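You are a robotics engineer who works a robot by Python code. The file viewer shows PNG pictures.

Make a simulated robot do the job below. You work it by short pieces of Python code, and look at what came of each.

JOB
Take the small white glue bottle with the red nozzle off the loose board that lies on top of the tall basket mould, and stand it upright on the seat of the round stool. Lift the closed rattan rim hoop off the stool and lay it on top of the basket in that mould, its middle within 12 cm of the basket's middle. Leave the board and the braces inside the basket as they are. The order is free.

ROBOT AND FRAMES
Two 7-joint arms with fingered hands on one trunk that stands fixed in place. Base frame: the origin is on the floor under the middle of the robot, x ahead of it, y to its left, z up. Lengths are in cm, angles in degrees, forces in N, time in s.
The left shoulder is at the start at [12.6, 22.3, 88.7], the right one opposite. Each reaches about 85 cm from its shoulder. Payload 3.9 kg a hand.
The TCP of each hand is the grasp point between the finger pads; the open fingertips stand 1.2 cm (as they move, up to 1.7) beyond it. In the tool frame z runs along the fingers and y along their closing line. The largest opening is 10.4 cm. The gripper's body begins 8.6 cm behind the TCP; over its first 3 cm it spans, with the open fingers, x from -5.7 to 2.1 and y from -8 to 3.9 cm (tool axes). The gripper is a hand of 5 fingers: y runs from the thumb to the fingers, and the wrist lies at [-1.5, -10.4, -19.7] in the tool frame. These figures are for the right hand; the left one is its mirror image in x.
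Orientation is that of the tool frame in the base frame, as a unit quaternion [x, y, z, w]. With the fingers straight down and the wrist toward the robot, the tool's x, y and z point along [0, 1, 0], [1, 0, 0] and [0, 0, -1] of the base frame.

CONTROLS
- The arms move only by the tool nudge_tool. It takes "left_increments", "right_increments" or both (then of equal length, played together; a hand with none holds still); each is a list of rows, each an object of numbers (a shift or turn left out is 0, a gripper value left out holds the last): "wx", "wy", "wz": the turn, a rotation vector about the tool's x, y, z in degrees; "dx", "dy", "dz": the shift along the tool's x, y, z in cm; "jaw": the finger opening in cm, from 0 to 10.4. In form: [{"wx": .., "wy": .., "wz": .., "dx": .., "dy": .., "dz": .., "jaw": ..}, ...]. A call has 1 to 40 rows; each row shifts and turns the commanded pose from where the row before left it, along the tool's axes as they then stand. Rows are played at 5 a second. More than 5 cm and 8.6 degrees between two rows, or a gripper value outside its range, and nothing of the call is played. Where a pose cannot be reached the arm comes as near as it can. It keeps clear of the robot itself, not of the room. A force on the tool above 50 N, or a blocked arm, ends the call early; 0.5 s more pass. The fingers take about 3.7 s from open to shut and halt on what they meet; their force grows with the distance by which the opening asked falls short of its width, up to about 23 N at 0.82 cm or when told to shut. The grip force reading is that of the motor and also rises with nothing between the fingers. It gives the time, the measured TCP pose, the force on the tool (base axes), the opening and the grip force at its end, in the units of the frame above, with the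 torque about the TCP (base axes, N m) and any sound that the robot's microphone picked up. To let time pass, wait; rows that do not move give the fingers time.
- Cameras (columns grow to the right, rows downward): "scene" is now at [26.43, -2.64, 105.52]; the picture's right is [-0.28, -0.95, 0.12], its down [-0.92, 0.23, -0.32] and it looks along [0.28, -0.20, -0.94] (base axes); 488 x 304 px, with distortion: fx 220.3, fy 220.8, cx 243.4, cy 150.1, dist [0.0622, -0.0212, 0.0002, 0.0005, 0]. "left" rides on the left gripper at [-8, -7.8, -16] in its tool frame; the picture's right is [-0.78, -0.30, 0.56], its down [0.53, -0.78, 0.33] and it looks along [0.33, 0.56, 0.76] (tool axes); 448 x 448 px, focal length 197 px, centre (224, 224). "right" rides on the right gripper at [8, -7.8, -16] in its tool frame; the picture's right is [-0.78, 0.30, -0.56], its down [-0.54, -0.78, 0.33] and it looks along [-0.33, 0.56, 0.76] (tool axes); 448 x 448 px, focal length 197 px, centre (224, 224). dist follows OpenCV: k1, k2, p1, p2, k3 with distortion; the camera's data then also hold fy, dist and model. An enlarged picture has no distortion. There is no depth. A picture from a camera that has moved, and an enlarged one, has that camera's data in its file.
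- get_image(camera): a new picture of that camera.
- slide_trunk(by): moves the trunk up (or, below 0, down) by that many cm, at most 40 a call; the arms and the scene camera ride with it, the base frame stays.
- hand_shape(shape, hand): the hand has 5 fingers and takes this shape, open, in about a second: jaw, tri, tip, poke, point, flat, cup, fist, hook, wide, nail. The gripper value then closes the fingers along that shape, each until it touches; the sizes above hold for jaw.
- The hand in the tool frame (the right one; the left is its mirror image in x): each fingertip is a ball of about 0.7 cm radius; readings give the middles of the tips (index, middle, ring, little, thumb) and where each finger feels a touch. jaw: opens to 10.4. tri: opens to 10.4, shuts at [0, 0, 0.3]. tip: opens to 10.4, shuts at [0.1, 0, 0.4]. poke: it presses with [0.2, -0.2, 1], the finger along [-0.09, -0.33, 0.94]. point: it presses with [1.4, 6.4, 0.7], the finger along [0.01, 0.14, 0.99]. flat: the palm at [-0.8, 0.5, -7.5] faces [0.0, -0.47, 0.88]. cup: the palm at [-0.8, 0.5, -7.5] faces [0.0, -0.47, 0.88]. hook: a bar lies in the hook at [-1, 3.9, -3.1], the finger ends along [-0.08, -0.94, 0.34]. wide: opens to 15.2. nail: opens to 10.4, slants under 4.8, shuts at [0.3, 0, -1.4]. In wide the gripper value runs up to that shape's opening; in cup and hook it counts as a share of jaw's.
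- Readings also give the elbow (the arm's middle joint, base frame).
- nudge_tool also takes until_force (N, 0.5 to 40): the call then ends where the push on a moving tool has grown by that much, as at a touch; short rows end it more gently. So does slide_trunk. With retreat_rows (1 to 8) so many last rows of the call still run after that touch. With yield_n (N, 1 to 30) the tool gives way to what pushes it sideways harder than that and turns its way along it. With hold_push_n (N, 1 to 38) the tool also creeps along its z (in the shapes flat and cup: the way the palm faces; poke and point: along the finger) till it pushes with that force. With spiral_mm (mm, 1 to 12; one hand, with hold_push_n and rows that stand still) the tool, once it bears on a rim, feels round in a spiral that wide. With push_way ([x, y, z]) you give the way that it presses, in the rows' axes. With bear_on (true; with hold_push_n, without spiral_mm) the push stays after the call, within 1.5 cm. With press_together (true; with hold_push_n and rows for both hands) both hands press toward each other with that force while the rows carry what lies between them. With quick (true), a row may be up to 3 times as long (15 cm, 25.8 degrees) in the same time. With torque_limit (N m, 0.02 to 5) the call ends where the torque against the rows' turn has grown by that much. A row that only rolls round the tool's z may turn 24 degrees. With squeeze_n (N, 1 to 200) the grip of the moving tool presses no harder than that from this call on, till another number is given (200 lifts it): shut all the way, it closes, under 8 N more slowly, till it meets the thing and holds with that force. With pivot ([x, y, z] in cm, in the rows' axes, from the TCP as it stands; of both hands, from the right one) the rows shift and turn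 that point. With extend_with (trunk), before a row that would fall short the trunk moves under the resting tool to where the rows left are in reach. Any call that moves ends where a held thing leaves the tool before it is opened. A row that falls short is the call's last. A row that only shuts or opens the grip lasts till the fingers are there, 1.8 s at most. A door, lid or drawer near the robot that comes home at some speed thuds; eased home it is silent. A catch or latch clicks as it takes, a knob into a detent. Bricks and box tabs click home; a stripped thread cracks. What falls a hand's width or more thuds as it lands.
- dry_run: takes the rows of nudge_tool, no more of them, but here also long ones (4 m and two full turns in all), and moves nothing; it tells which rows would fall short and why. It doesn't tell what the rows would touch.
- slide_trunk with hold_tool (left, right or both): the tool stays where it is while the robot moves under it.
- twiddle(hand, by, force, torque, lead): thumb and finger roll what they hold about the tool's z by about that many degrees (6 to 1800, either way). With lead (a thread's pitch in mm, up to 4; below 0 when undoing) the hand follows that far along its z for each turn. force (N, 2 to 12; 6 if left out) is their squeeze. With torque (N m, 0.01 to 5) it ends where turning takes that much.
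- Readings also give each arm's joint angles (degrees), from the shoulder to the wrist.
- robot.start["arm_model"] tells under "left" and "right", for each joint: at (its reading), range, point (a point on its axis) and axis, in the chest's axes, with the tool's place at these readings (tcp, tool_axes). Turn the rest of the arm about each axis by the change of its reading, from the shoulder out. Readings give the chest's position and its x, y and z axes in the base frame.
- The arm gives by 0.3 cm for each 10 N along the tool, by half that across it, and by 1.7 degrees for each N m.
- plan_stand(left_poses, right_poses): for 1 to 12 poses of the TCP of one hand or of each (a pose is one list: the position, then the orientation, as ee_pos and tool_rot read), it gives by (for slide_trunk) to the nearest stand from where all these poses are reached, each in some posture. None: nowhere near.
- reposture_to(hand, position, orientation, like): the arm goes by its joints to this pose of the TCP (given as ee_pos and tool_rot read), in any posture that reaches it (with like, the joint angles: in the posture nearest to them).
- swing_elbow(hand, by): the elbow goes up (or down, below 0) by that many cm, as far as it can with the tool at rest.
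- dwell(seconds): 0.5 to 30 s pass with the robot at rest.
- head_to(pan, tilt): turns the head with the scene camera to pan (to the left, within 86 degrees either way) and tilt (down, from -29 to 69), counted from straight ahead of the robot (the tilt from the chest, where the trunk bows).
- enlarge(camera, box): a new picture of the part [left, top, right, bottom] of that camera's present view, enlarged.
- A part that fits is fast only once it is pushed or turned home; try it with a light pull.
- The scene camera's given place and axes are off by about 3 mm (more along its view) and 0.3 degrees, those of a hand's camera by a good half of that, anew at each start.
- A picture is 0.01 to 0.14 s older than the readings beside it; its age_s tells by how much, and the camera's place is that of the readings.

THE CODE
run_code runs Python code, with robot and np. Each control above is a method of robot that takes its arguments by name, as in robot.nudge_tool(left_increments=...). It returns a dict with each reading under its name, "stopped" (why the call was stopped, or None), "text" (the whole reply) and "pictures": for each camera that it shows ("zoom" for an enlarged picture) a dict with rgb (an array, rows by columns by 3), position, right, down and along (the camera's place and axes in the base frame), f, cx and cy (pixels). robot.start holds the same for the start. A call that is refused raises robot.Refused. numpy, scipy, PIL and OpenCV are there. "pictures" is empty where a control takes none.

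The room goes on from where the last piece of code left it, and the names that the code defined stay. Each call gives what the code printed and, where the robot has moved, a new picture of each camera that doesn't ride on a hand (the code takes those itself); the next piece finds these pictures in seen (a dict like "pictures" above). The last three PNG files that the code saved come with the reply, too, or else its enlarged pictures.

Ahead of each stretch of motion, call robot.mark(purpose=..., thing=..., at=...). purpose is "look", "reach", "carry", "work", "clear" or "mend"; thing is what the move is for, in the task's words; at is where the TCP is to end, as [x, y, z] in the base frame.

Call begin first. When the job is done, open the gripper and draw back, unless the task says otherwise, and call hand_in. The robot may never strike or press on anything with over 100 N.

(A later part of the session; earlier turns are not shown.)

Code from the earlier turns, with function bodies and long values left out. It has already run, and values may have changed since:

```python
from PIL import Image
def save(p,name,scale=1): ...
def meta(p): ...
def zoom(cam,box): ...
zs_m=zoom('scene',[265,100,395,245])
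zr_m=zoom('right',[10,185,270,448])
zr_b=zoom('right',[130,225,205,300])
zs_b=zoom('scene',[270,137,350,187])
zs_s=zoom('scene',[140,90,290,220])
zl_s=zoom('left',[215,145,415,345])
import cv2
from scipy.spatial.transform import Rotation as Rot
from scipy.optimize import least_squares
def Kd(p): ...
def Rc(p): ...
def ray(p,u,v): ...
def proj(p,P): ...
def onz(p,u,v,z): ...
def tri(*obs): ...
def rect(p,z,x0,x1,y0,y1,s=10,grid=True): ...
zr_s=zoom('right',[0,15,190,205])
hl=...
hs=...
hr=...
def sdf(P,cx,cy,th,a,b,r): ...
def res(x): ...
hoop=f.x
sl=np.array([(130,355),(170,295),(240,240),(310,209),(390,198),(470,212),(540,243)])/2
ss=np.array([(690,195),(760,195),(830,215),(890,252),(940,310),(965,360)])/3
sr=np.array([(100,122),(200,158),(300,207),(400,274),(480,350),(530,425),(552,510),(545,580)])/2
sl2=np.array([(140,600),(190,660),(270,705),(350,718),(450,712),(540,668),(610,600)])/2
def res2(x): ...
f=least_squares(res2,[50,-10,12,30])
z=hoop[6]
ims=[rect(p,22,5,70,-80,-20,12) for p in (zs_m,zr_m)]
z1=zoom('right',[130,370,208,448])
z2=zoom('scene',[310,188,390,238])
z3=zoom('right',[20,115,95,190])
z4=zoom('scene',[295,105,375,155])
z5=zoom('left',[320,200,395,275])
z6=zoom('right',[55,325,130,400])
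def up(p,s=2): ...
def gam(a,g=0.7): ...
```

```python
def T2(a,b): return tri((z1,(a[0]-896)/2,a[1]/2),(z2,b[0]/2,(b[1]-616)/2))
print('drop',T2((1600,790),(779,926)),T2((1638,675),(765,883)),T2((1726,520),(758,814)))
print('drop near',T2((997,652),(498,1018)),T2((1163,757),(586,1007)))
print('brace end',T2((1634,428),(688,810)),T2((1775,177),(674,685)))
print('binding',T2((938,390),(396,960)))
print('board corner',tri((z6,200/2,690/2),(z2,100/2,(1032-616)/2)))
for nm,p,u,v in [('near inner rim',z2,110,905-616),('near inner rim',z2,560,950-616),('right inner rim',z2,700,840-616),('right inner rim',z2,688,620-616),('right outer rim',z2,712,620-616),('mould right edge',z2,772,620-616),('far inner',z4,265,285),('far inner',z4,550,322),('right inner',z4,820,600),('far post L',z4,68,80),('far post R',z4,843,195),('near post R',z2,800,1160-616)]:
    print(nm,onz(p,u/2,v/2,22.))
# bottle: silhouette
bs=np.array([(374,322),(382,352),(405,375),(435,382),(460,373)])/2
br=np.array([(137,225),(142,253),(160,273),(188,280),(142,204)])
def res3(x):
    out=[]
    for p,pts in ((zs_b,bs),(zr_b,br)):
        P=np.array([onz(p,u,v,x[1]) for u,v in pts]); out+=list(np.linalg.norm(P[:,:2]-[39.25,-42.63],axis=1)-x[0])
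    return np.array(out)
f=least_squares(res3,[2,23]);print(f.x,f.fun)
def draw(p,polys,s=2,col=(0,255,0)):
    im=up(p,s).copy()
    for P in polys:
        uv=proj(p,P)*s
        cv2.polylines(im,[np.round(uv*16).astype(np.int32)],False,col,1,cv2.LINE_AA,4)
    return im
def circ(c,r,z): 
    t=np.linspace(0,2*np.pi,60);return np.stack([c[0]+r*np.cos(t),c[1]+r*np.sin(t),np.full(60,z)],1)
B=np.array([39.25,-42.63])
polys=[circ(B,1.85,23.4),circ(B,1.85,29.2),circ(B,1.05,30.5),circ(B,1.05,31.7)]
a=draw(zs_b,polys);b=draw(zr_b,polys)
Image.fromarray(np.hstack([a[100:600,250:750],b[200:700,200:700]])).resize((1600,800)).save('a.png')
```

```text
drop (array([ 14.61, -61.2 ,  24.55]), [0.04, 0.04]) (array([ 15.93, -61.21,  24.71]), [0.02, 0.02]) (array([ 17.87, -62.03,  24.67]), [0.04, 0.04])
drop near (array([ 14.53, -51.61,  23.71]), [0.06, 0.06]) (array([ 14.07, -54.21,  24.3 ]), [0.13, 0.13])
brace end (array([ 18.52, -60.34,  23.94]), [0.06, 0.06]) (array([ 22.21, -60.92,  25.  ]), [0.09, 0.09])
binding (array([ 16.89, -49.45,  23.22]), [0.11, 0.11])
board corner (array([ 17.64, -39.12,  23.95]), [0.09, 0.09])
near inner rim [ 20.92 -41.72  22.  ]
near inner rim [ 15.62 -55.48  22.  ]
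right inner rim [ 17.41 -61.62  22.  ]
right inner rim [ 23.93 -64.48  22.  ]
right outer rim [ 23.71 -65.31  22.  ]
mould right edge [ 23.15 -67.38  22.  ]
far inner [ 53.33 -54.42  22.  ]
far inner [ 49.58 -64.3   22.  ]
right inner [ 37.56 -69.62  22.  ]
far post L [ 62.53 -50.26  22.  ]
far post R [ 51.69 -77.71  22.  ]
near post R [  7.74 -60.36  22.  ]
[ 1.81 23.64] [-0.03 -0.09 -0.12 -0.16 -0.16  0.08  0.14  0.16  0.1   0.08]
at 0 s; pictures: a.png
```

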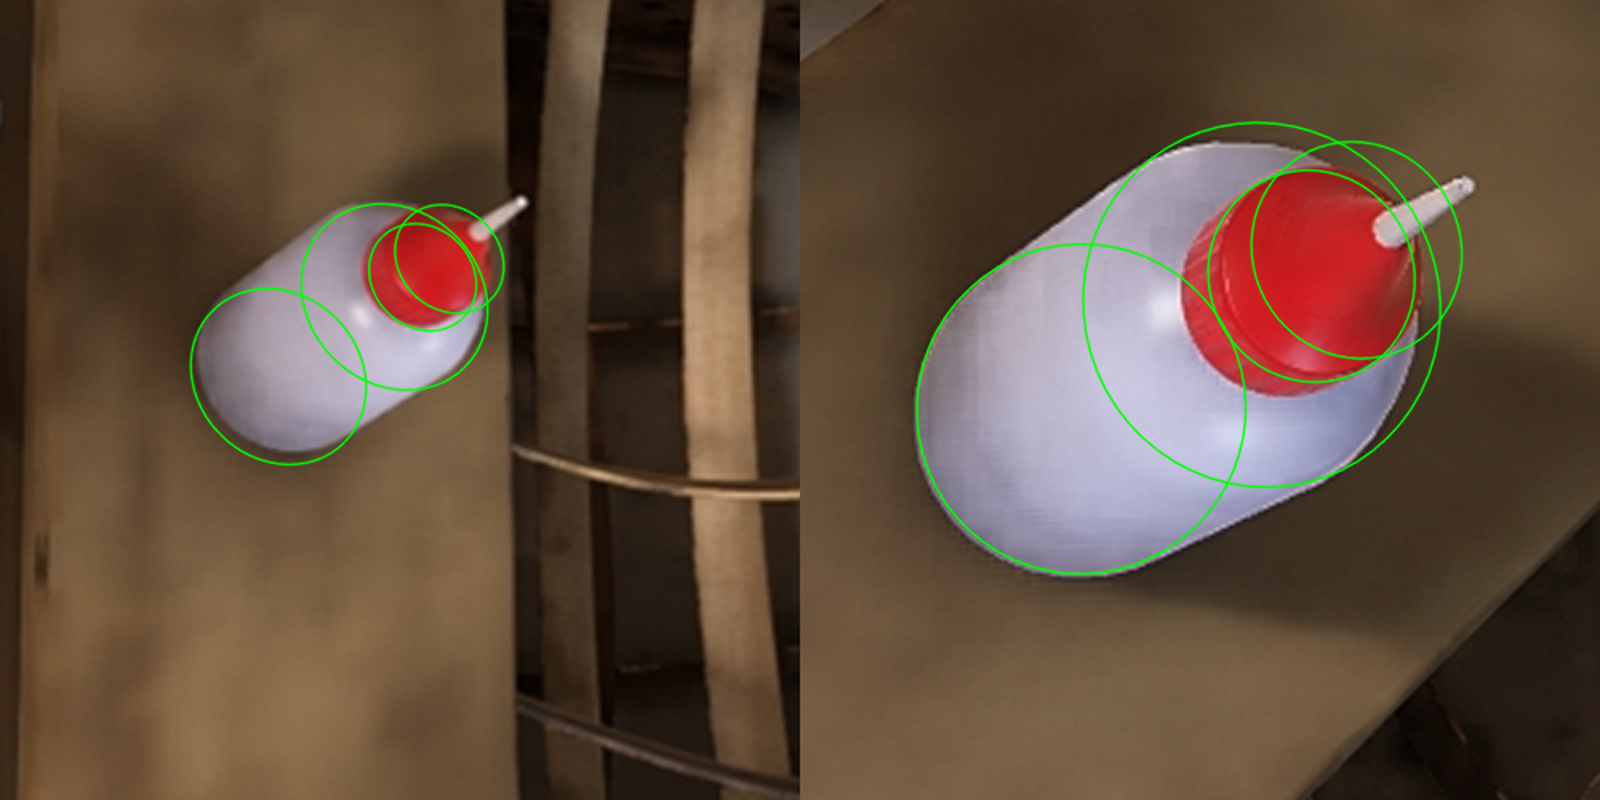

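```python
from scipy.spatial.transform import Slerp
from scipy.interpolate import CubicSpline, PchipInterpolator
R0=Rot.from_matrix(np.array([[0,1,0],[1,0,0],[0,0,-1.]]).T)
def ori(yaw=0,tilt=0,pitch=0):
    # yaw about base z; tilt about tool y (tool +x goes up); pitch about tool x
    return Rot.from_euler('z',yaw,degrees=True)*R0*Rot.from_euler('y',tilt,degrees=True)*Rot.from_euler('x',pitch,degrees=True)
print(ori(0,30).as_matrix().T)
last=robot.start
def pose(h,r=None):
    r=r or last
    return np.array(r[h+'_ee_pos'],float),Rot.from_quat(r[h+'_tool_rot'])
def to_rows(p0,q0,Ps,Qs,jaws=None):
    rows=[];p,q=p0,q0
    for i,(P,Q) in enumerate(zip(Ps,Qs)):
        d=q.inv().apply(np.array(P)-p);w=(q.inv()*Q).as_rotvec(degrees=True)
        r=dict(dx=float(d[0]),dy=float(d[1]),dz=float(d[2]),wx=float(w[0]),wy=float(w[1]),wz=float(w[2]))
        if jaws is not None and jaws[i] is not None: r['jaw']=float(jaws[i])
        rows.append(r);p,q=np.array(P,float),Q
    return rows
def ease(t): return 0.5-0.5*np.cos(np.pi*np.clip(t,0,1))
def bez(ctrl,n):
    from math import comb
    c=np.array(ctrl,float);k=len(c)-1;t=np.linspace(0,1,400)
    P=sum(comb(k,i)*((1-t)**(k-i)*t**i)[:,None]*c[i] for i in range(k+1))
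    s=np.r_[0,np.cumsum(np.linalg.norm(np.diff(P,axis=0),axis=1))]
    u=ease(np.arange(1,n+1)/n)
    return np.stack([np.interp(u*s[-1],s,P[:,j]) for j in range(3)],1),u
def path(h,ctrl,Q,n,jaw=None,rot=(0,1),start=None):
    p0,q0=start or pose(h)
    Ps,u=bez([p0]+list(ctrl),n)
    sl_=Slerp([0,1],Rot.concatenate([q0,Q]))
    Qs=[sl_(float(np.clip((x-rot[0])/(rot[1]-rot[0]),0,1))) for x in u]
    return to_rows(p0,q0,Ps,Qs,[jaw]*n)
def show(r,hs=('right',)):
    print('t',r['time'],'stopped',r['stopped'])
    for k,v in r.items():
        if any(k.startswith(h) for h in hs) or k in('sound','trunk travel left (down, up)'): print(' ',k,v)
th=hoop[2];hu=np.array([np.cos(th),np.sin(th),0]);hv=np.array([-np.sin(th),np.cos(th),0])
HC=np.array([hoop[0],hoop[1],hoop[6]]); G=HC-hoop[4]*hv; print('G',G)
p0,q0=pose('right')
for yawh in (70,-110):
    W=[([39.25,-46,36],ori(0,28)),([39.25,-42.6,27],ori(0,28)),([39.25,-42.6,40],ori(0,28)),([51.7,-9.2,41],ori(35,28)),([51.7,-9.2,33.3],ori(35,28)),([50,-16,45],ori(35,20)),(G+[0,0,8],ori(yawh)),(G,ori(yawh)),(G+[0,0,16],ori(yawh)),([32,-66,42],ori(yawh)),([32,-66,23],ori(yawh))]
    r=robot.dry_run(right_increments=to_rows(p0,q0,[w[0] for w in W],[w[1] for w in W]),left_increments=to_rows(*pose('left'),[[42,24,56]]*len(W),[ori(-55)]*len(W)))
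    print(yawh,r['text'])
```

```text
[[ 0.    0.87  0.5 ]
 [ 1.    0.    0.  ]
 [ 0.    0.5  -0.87]]
G [ 47.61 -20.64  30.44]
70 right hand would fall short: row 11 (row 11: the arm is stretched; short by 17.6 cm and 0.0 degrees; no clear posture reaches the last pose from here; with extend_with the robot looks for a place from which the rows are in reach)
left fingertips at the last pose, as now bent (base frame): [[44.7, 19.0, 55.8], [46.1, 19.9, 55.7], [47.6, 20.8, 56.1], [48.6, 21.9, 58.0], [38.5, 28.9, 55.9]]
right fingertips at the last pose, as now bent (base frame): [[33.4, -60.3, 22.8], [35.1, -60.7, 22.7], [36.7, -61.3, 23.1], [38.0, -62.0, 25.0], [30.0, -71.5, 22.9]]
-110 right hand would fall short: row 9, 10 (row 9: the arm would meet the robot's body; short by 4.5 cm and 0.0 degrees; another posture of the arm reaches the last pose; with extend_with the robot looks for a place from which the rows are in reach)
left fingertips at the last pose, as now bent (base frame): [[44.7, 19.0, 55.8], [46.1, 19.9, 55.7], [47.6, 20.8, 56.1], [48.6, 21.9, 58.0], [38.5, 28.9, 55.9]]
right fingertips at the last pose, as now bent (base frame): [[30.6, -71.6, 22.8], [29.0, -71.1, 22.7], [27.4, -70.5, 23.1], [26.0, -69.8, 25.0], [34.0, -60.4, 22.9]]
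at 0 s; pictures: scene
```

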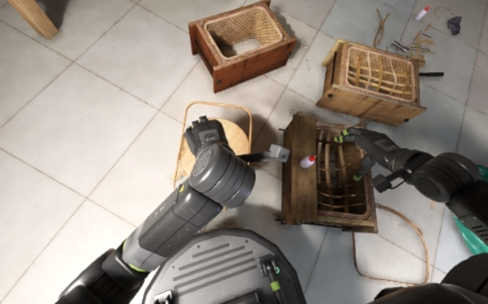

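```python
G=HC+hoop[4]*hv; print('G',G)
BP=HC-3.5*hv-2*hu; print(BP)
W=[([39.25,-46,36],ori(5,26)),([39.25,-42.6,27],ori(5,26)),([39.25,-42.6,40],ori(5,26)),([48.7,-11.8,41],ori(45,26)),([48.7,-11.8,33.3],ori(45,26)),([48.7,-11.8,46],ori(50,20)),(G+[0,0,8],ori(70)),(G,ori(70)),(G+[0,0,17],ori(70)),([40.4,-42.5,45],ori(69)),([40.4,-43.5,23.5],ori(69,0,3))]
r=robot.dry_run(right_increments=to_rows(p0,q0,[w[0] for w in W],[w[1] for w in W]),left_increments=to_rows(*pose('left'),[[42,28,56]]*len(W),[ori(-55)]*len(W)))
print(r['text'])
print(ori(69,0,3).as_matrix().T)
```

```text
G [55.89  2.25 30.44]
[ 48.68 -11.81  30.44]
every row is in reach
left fingertips at the last pose, as now bent (base frame): [[44.7, 23.0, 55.8], [46.1, 23.9, 55.7], [47.6, 24.8, 56.1], [48.6, 25.9, 58.0], [38.5, 32.9, 55.9]]
right fingertips at the last pose, as now bent (base frame): [[41.9, -37.8, 23.0], [43.5, -38.3, 22.9], [45.1, -38.9, 23.3], [46.5, -39.5, 25.2], [38.3, -48.9, 23.7]]
[[-0.93  0.36  0.  ]
 [ 0.36  0.93 -0.05]
 [-0.02 -0.05 -1.  ]]
at 0 s; pictures: scene
```

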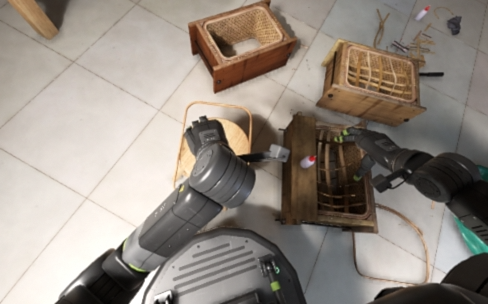

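```python
Qb=ori(5,26); Bg=np.array([39.25,-42.6,27.0])
pre=Bg-9*Qb.apply([0,0,1]); print(pre)
n=15
rr=path('right',[pre-6*Qb.apply([0,0,1]),pre],Qb,n,jaw=8.0)
ll=path('left',[[42,28,57]],ori(-55),n)
d=robot.dry_run(right_increments=rr,left_increments=ll);print(d['text'])
if 'every row' in d['text']:
    robot.mark(purpose='reach',thing='glue bottle',at=Bg.tolist())
    last=robot.nudge_tool(right_increments=rr,left_increments=ll); show(last,('right','left'))
    r1=robot.get_image(camera='right')['pictures']['right']; l1=robot.get_image(camera='left')['pictures']['left']
    uv=proj(r1,[39.25,-42.6,29.5])[0]
    zr_b1=zoom('right',[int(uv[0]-50),int(uv[1]-50),int(uv[0]+50),int(uv[1]+50)])
    save(r1,'a.png',2);save(zr_b1,'b.png',2);save(l1,'c.png',2)
```

```text
[ 39.59 -46.53  35.09]
every row is in reach
left fingertips at the last pose, as now bent (base frame): [[44.7, 23.0, 56.8], [46.1, 23.9, 56.7], [47.6, 24.8, 57.1], [48.6, 25.9, 59.0], [38.5, 32.9, 56.9]]
right fingertips at the last pose, as now bent (base frame): [[45.3, -45.3, 35.2], [45.6, -46.8, 34.3], [45.7, -48.5, 33.9], [45.7, -50.7, 35.0], [33.7, -46.9, 35.0]]
t 4.2 stopped None
  left_ee_pos [41.81, 28.23, 57.16]
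  left_tool_rot [0.953, 0.303, 0.0, 0.0]
  left_force [-0.3, -0.3, -0.4]
  left_torque [-0.05, -0.02, 0.04]
  left_finger_gap 10.34
  left_grasp_force 0.1
  left_shape jaw
  left_fingertips [[-0.57, 5.86, 0.27], [1.13, 5.89, 0.38], [2.74, 6.02, 0.0], [4.34, 5.69, -1.9], [0.01, -5.92, 0.16]]
  left_joint angles [4.0, 80.0, 0.3, 128.6, 83.3, -45.3, -22.9]
  left_elbow [12.58, 54.96, 82.84]
  right_ee_pos [39.58, -46.34, 35.06]
  right_tool_rot [0.659, 0.718, 0.153, -0.164]
  right_force [-0.7, -0.1, 0.5]
  right_torque [0.04, 0.05, 0.0]
  right_finger_gap 8.15
  right_grasp_force 0.1
  right_shape jaw
  right_fingertips [[0.56, 4.7, 0.38], [-1.1, 4.7, 0.37], [-2.74, 4.72, 0.03], [-4.24, 4.78, -1.51], [-0.1, -4.8, 0.28]]
  right_joint angles [1.6, 52.2, 0.2, 71.7, 116.6, -41.7, -52.2]
  right_elbow [6.65, -48.19, 69.51]
  left joints allow a turn about the tool's z of [190.0, -50.0]
  right joints allow a turn about the tool's z of [20.0, -60.0]
  trunk travel left (down, up) [-4.4, 34.8]
at 4 s; pictures: scene, a.png, b.png, c.png
```

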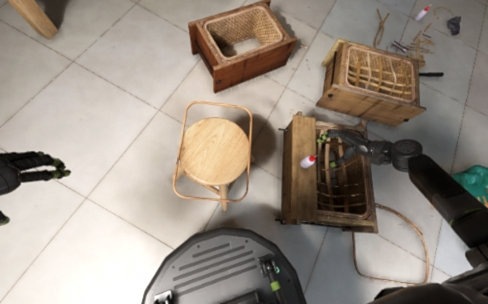

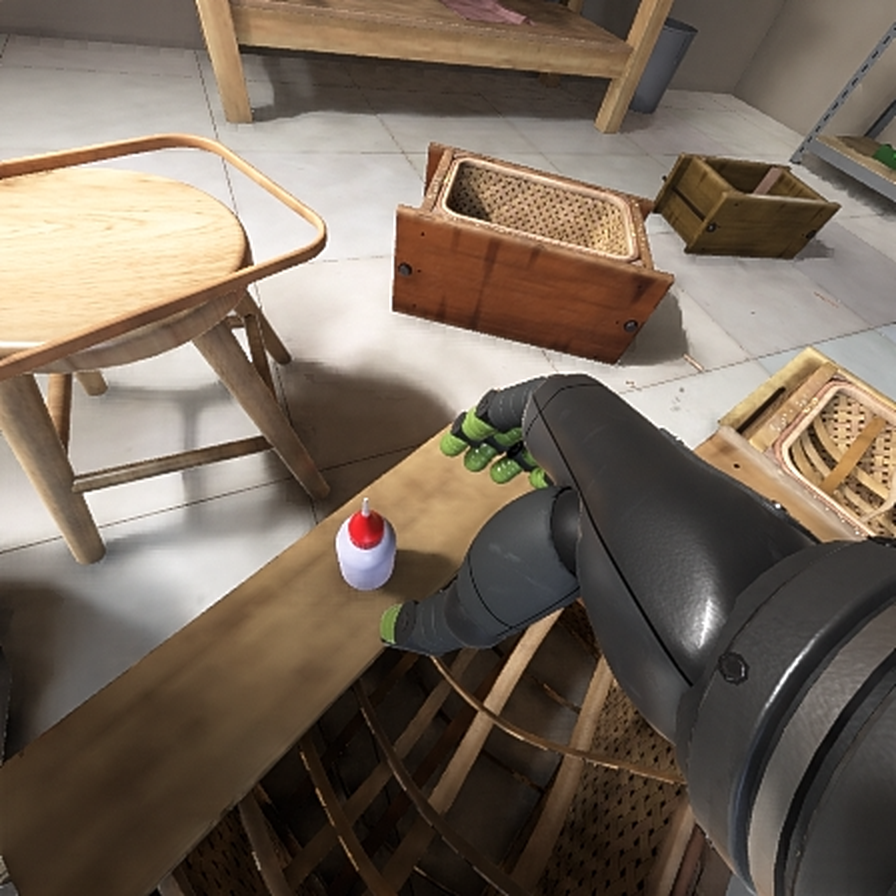

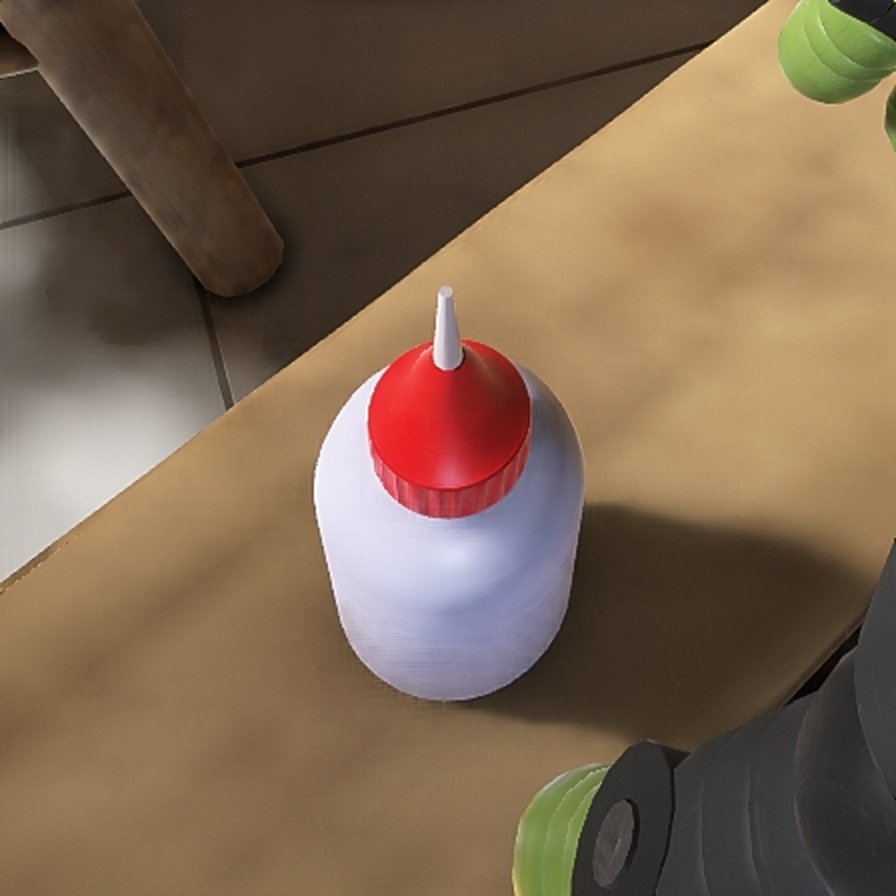

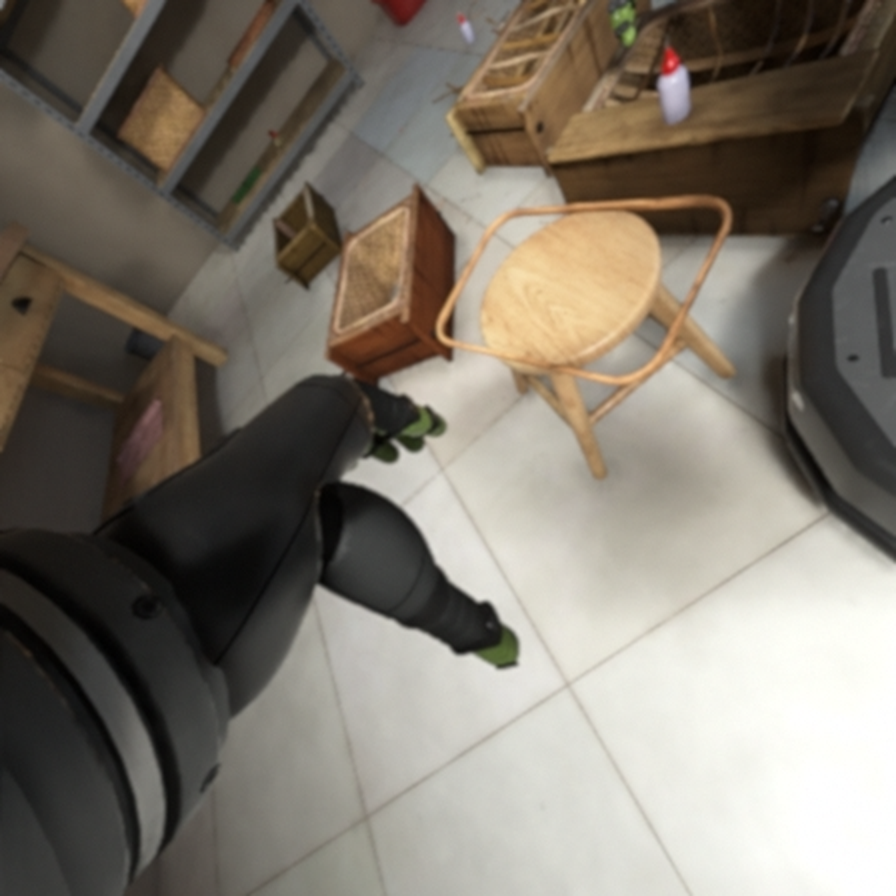

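```python
zl_b=zoom('left',[300,5,375,80])
zl_s1=zoom('left',[210,65,375,230])
zs_s1=zoom('scene',[130,95,295,215])
zr_s1=zoom('right',[0,45,175,220])
print('tip',tri((zr_b1,446/2,292/2),(zr_b,309,158)),tri((zr_b1,446/2,292/2),(zr_b,309,158),(zs_b,577/2,226/2)))
print('nozzle base',tri((zr_b1,448/2,358/2),(zr_b,284,171)),tri((zr_b1,448/2,358/2),(zr_b,284,171),(zs_b,549/2,245/2)))
polys=[circ(B,1.8,23.4),circ(B,1.8,28.4),circ(B,1.03,29.9),circ(B,1.03,30.7),circ(B,.1,34.67)]
a=draw(zl_b,polys);b=draw(zr_b1,polys)
Image.fromarray(np.hstack([a,b])).save('a.png')
def rrect(cx,cy,th,a,b,r,z):
    pts=[]
    for k,(sx,sy) in enumerate([(1,1),(-1,1),(-1,-1),(1,-1)]):
        for t in np.linspace(0,np.pi/2,12)+k*np.pi/2:
            pts.append([sx*(a-r)+r*np.cos(t),sy*(b-r)+r*np.sin(t)])
    pts=np.array(pts+[pts[0]]);c,s=np.cos(th),np.sin(th)
    return np.c_[pts@np.array([[c,s],[-s,c]])+[cx,cy],np.full(len(pts),z)]
polys=[rrect(*hoop)]
Image.fromarray(np.hstack([draw(zl_s1,polys),draw(zr_s1,polys)])).save('b.png')
Image.fromarray(draw(zs_s1,polys,3)).save('c.png')
```

```text
tip (array([ 39.19, -42.57,  34.68]), [0.05, 0.05]) (array([ 39.22, -42.61,  34.79]), [0.03, 0.13, 0.16])
nozzle base (array([ 39.23, -42.56,  32.75]), [0.04, 0.04]) (array([ 39.23, -42.59,  32.93]), [0.02, 0.13, 0.15])
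at 4 s; pictures: a.png, b.png, c.png
```

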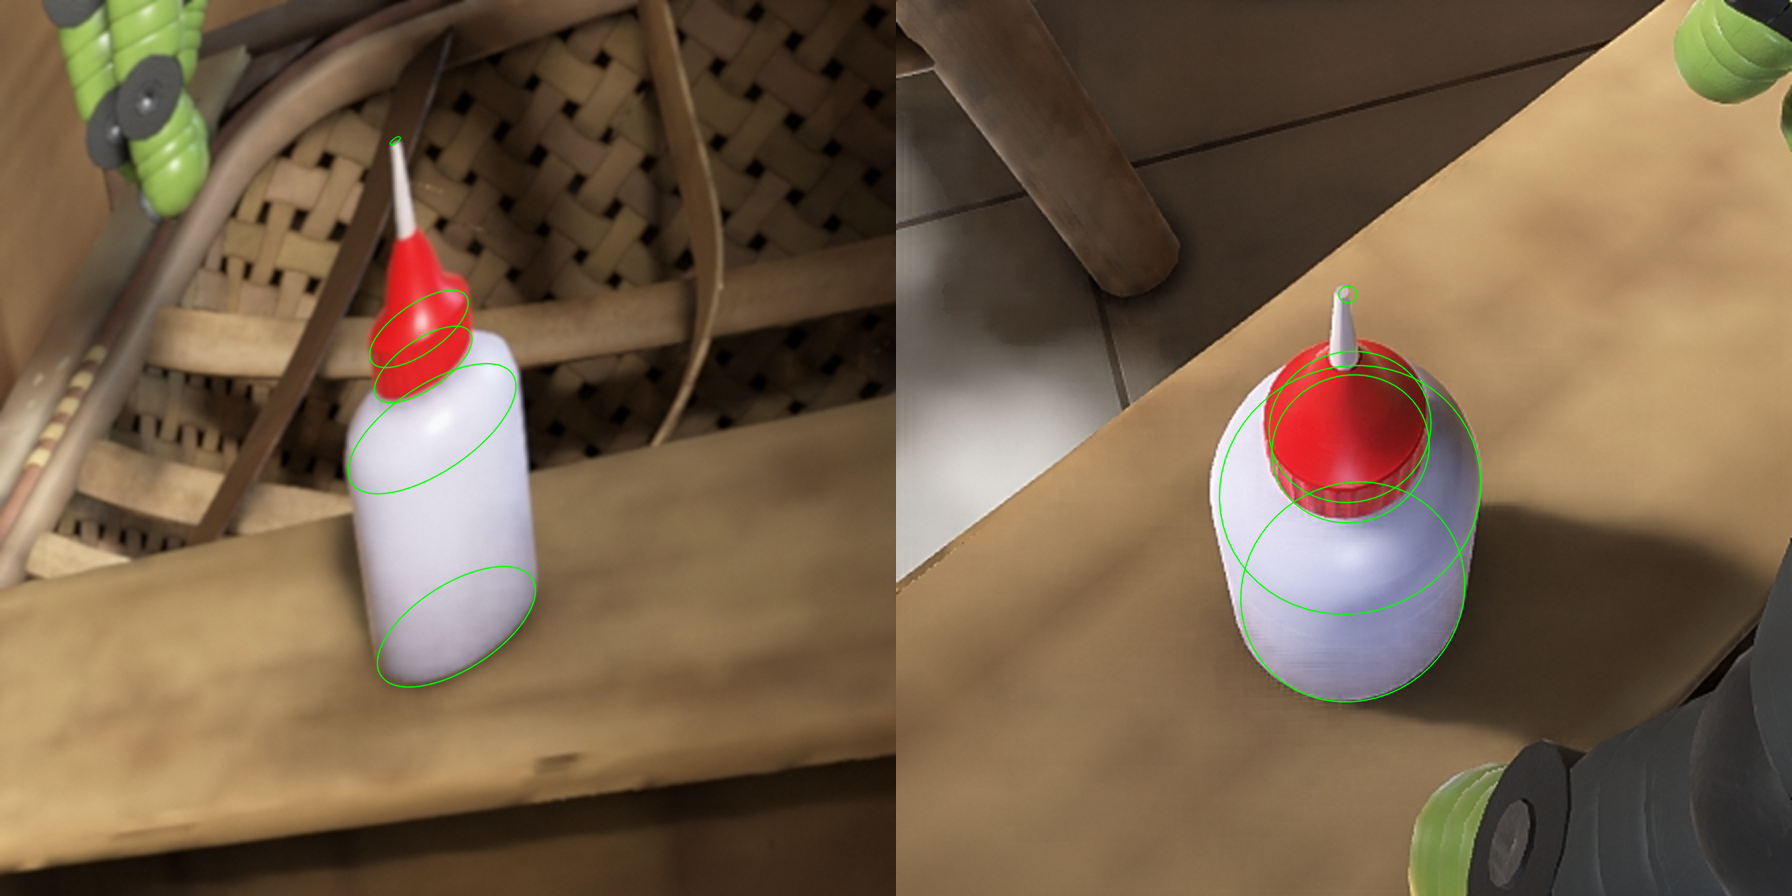

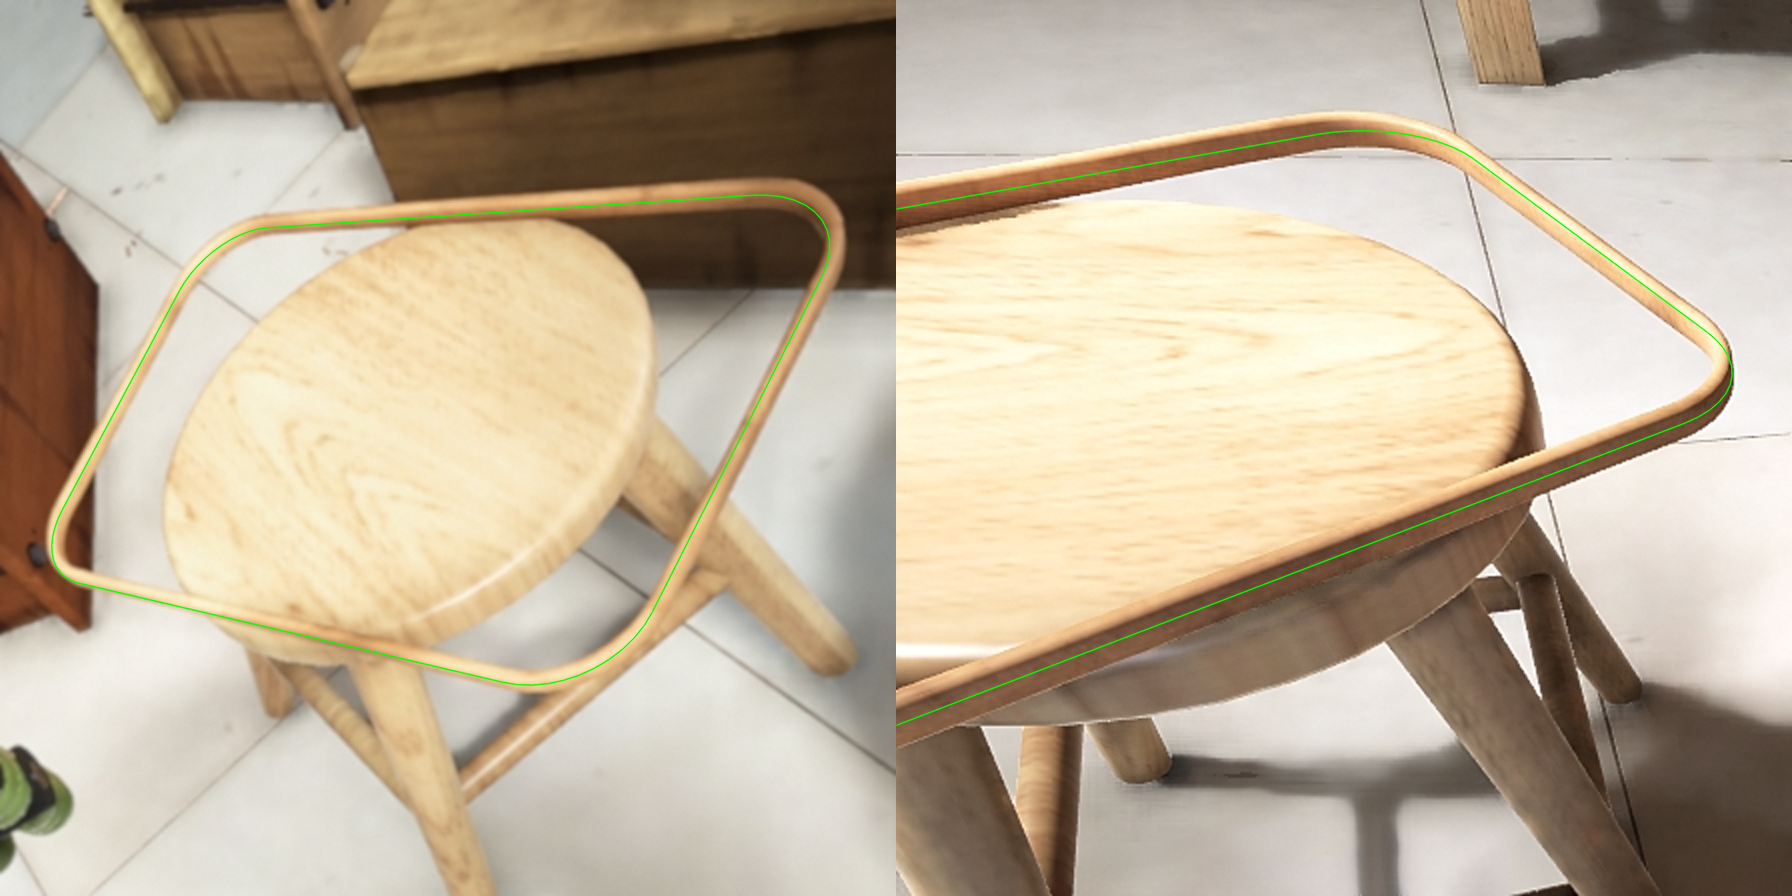

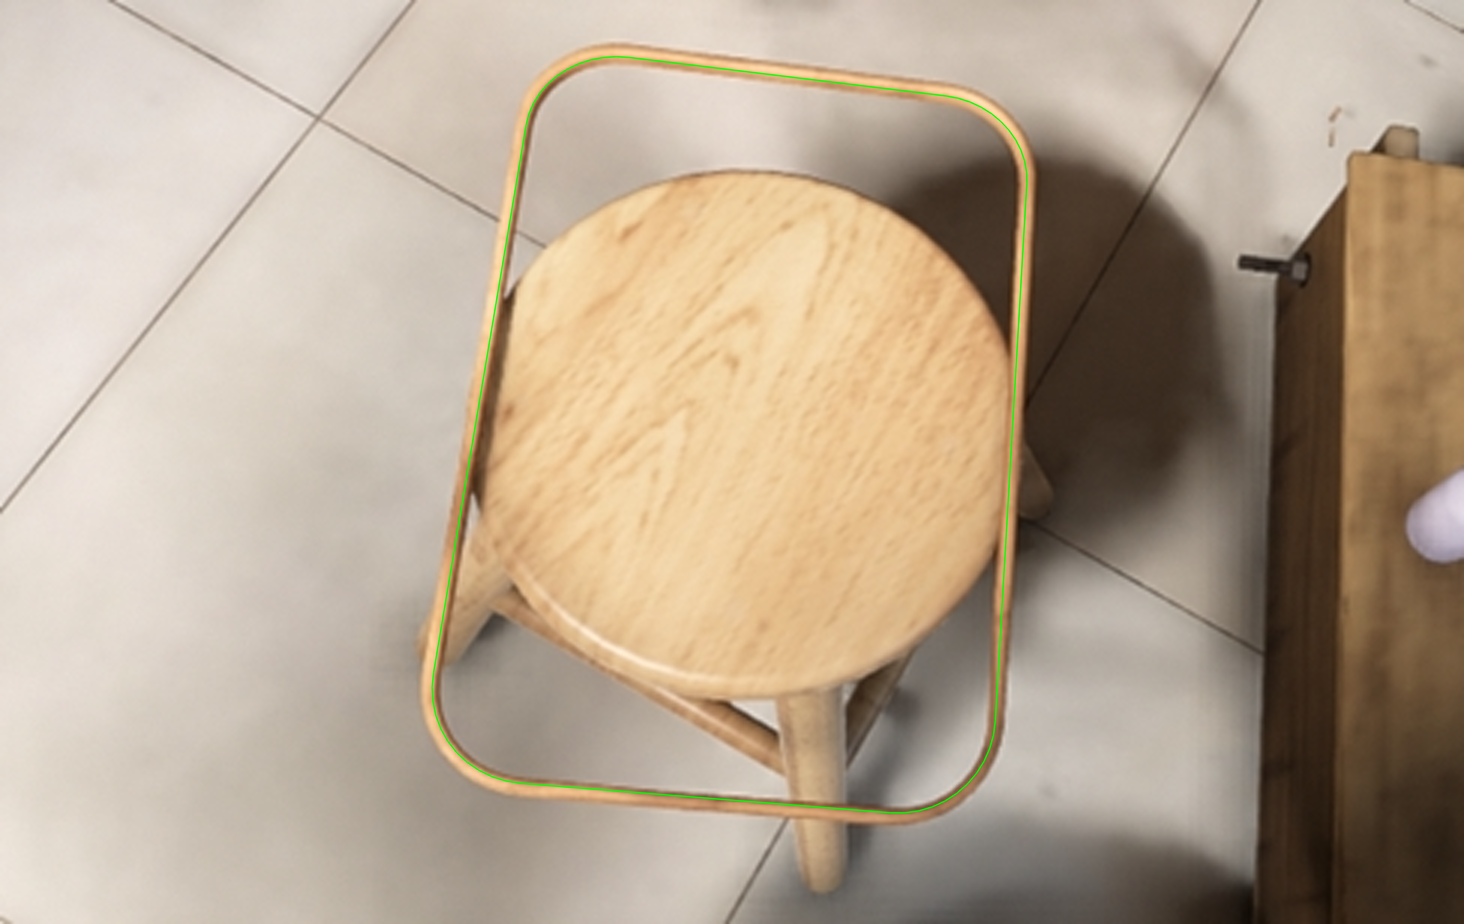

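```python
Bg=np.array([39.22,-42.55,27.5])
robot.mark(purpose='reach',thing='glue bottle',at=Bg.tolist())
rr=path('right',[Bg],Qb,7,jaw=6.2)
last=robot.nudge_tool(right_increments=rr); show(last)
if last['stopped'] is None and np.linalg.norm(pose('right')[0]-Bg)<0.5:
    last=robot.nudge_tool(right_increments=[{'jaw':2.7},{},{}],squeeze_n=8); print(last['text'])
r2=robot.get_image(camera='right')['pictures']['right']
zr=zoom('right',[140,190,290,340]); zl=zoom('left',[300,5,375,80])
Image.fromarray(np.hstack([up(zr),draw(zl,[circ(B,1.8,23.4),circ(B,.1,34.67)])])).save('a.png')
```

```text
t 6.0 stopped None
  right_ee_pos [39.32, -42.61, 27.51]
  right_tool_rot [0.659, 0.717, 0.151, -0.17]
  right_force [1.1, 0.3, -0.2]
  right_torque [0.03, -0.02, -0.02]
  right_finger_gap 6.37
  right_grasp_force 0.2
  right_shape jaw
  right_fingertips [[0.61, 3.83, 0.39], [-1.07, 3.83, 0.4], [-2.73, 3.8, -0.03], [-4.11, 3.79, -1.08], [0.0, -3.89, 0.24]]
  right_joint angles [10.5, 41.7, -4.7, 60.2, 112.5, -41.6, -60.1]
  right_elbow [8.67, -43.94, 64.52]
  right joints allow a turn about the tool's z of [20.0, -40.0]
  trunk travel left (down, up) [-4.4, 34.8]
time: 8.0
left_ee_pos: [41.81, 28.25, 57.13]
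left_tool_rot: [0.953, 0.303, 0.0, -0.001]
left_force: [-0.3, -0.2, -0.5]
left_mean force: [0.05, -0.14, 0.14]
left_torque: [-0.01, 0.0, -0.01]
left_finger_gap: 10.34
left_grasp_force: 0.2
left_shape: jaw
left_fingertips: [[-0.57, 5.86, 0.27], [1.13, 5.89, 0.38], [2.74, 6.02, 0.0], [4.34, 5.69, -1.9], [0.01, -5.92, 0.16]]
left_joint angles: [4.0, 80.0, 0.2, 128.6, 83.3, -45.3, -22.9]
left_elbow: [12.58, 54.96, 82.84]
right_ee_pos: [39.32, -42.63, 27.53]
right_tool_rot: [0.659, 0.717, 0.151, -0.17]
right_force: [0.8, 0.4, 0.7]
right_mean force: [0.02, 0.13, -0.11]
right_torque: [0.0, 0.03, 0.04]
right_finger_gap: 2.66
right_grasp_force: 2.8
right_shape: jaw
right_fingertips: [[0.6, 2.06, 0.39], [-1.09, 2.16, 0.41], [-2.76, 1.54, 0.04], [-4.25, 1.7, -1.09], [0.06, -2.37, 0.34]]
right_touch: [[0.47, 1.59, 0.44], [-0.91, 1.66, 0.46], -, -, [-0.08, -1.85, 0.24]]
right_joint angles: [10.5, 41.7, -4.7, 60.2, 112.5, -41.6, -60.1]
right_elbow: [8.7, -44.35, 64.33]
right joints allow a turn about the tool's z of: [20.0, -40.0]
trunk travel left (down, up): [-4.4, 34.8]
chest position: [9.16, -0.06, 90.23]
chest axes: [[0.9101, 0.0, -0.4144], [0.0, 1.0, 0.0001], [0.4144, -0.0001, 0.9101]]
head pan, tilt: [-17.7, 47.7]
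at 8 s; pictures: scene, a.png
```

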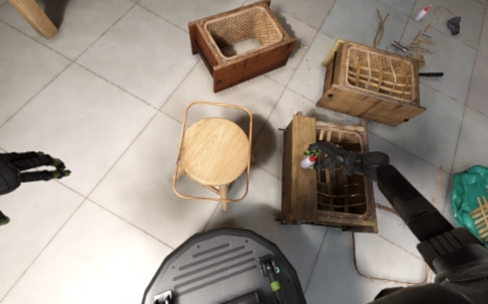

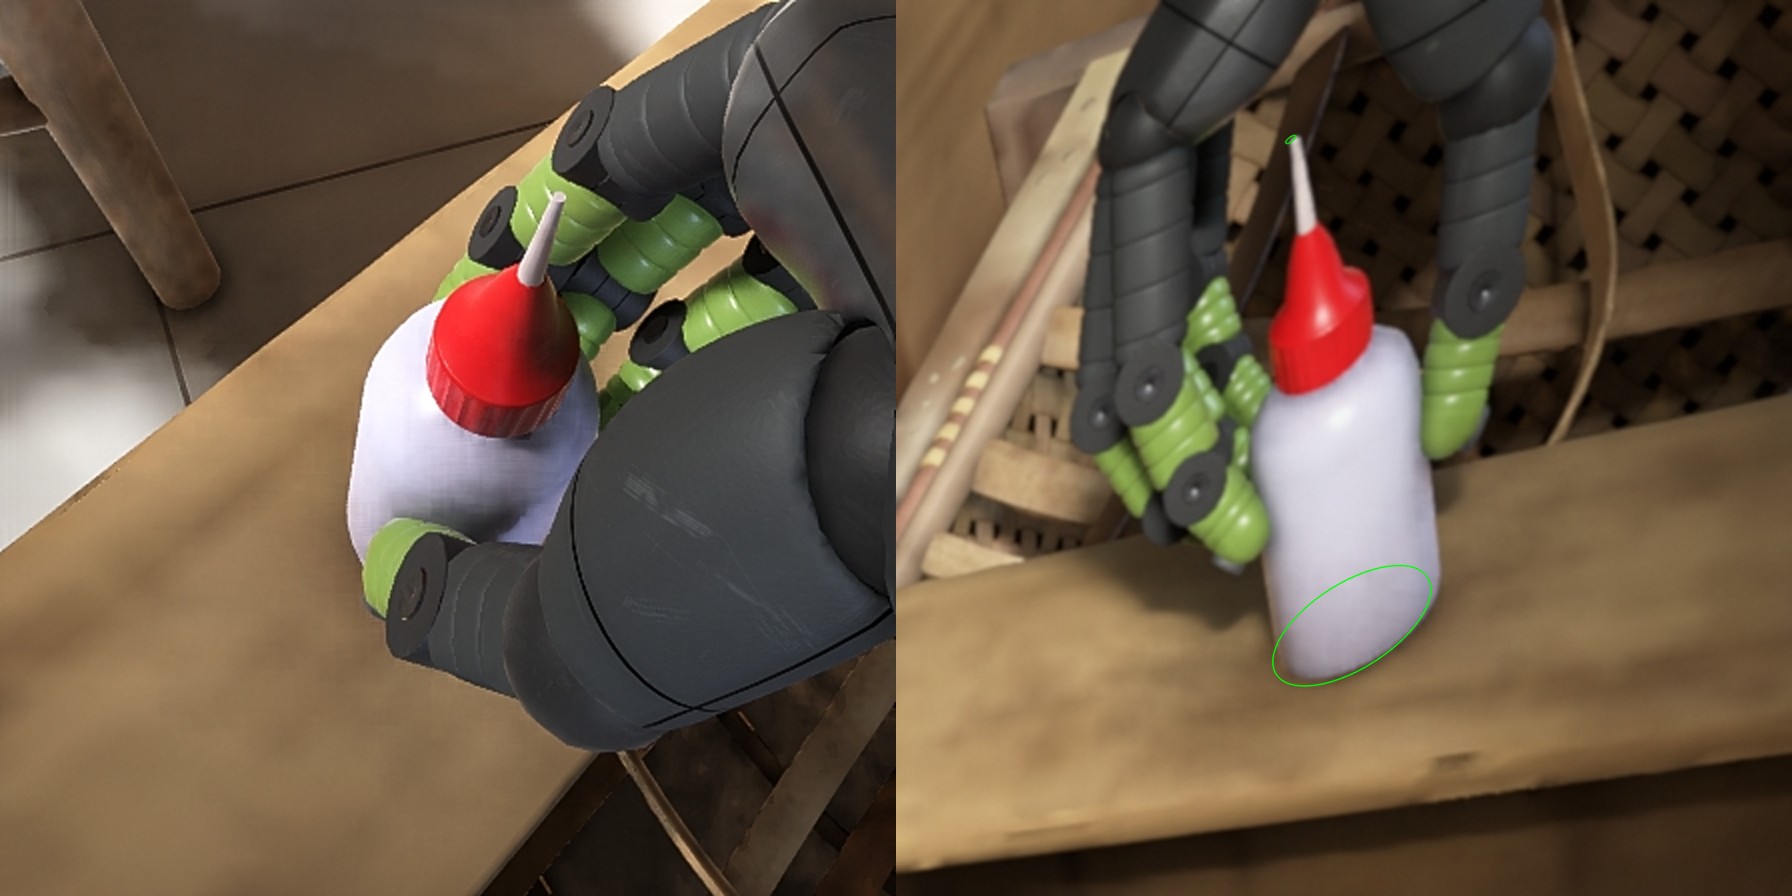

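```python
pg,qg=pose('right'); zr_hold0=zr
Qp=Rot.from_euler('z',40,degrees=True)*qg
Pp=np.array([48.9,-11.8,35.4])
rr=path('right',[pg+[0,0,17],[48.9,-11.8,47],Pp],Qp,20,rot=(0.12,0.92))
d=robot.dry_run(right_increments=rr);print(d['text'])
if 'every row' in d['text']:
    robot.mark(purpose='carry',thing='glue bottle',at=[48.9,-11.8,34.2])
    last=robot.nudge_tool(right_increments=rr); show(last)
    zr=zoom('right',[140,190,290,340])
    def zoom_at(cam,P,half):
        p=robot.get_image(camera=cam)['pictures'][cam]
        H,Wd=p['rgb'].shape[:2]; hx=half*Wd/H
        u,v=proj(p,P)[0]; u=np.clip(u,hx,Wd-hx); v=np.clip(v,half,H-half)
        return zoom(cam,[int(u-hx),int(v-half),int(u+hx),int(v+half)])
    zl=zoom_at('left',[48.9,-11.8,35],38)
    p,q=pose('right'); dz=p[2]-pg[2]
    Image.fromarray(np.hstack([up(zr),draw(zl,[circ(p,1.8,23.4+dz),circ(p,.1,34.67+dz)])])).save('a.png')
    zs_m2=zoom('scene',[240,105,420,240]); save(zs_m2,'b.png',3)
```

```text
every row is in reach
right fingertips at the last pose, as now bent (base frame): [[49.6, -9.8, 35.3], [50.7, -10.9, 34.6], [51.4, -12.4, 34.3], [52.9, -13.7, 34.6], [46.8, -13.4, 35.2]]
t 12.5 stopped None
  right_ee_pos [48.57, -11.85, 35.36]
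  right_tool_rot [0.374, 0.9, 0.083, -0.208]
  right_force [0.0, -0.1, -0.1]
  right_torque [0.01, 0.03, 0.0]
  right_finger_gap 2.84
  right_grasp_force 1.0
  right_shape jaw
  right_fingertips [[0.59, 2.01, 0.42], [-1.09, 2.16, 0.41], [-2.76, 1.54, 0.04], [-4.25, 1.7, -1.09], [0.0, -2.47, 0.33]]
  right_touch [[0.51, 1.63, 0.41], [-0.91, 1.56, 0.54], None, None, [-0.08, -1.9, 0.29]]
  right_joint angles [41.3, 32.2, -41.1, 79.9, 77.9, -50.3, -28.2]
  right_elbow [22.3, -38.68, 61.95]
  right joints allow a turn about the tool's z of [140.0, -80.0]
  trunk travel left (down, up) [-4.4, 34.8]
at 13 s; pictures: scene, a.png, b.png
```

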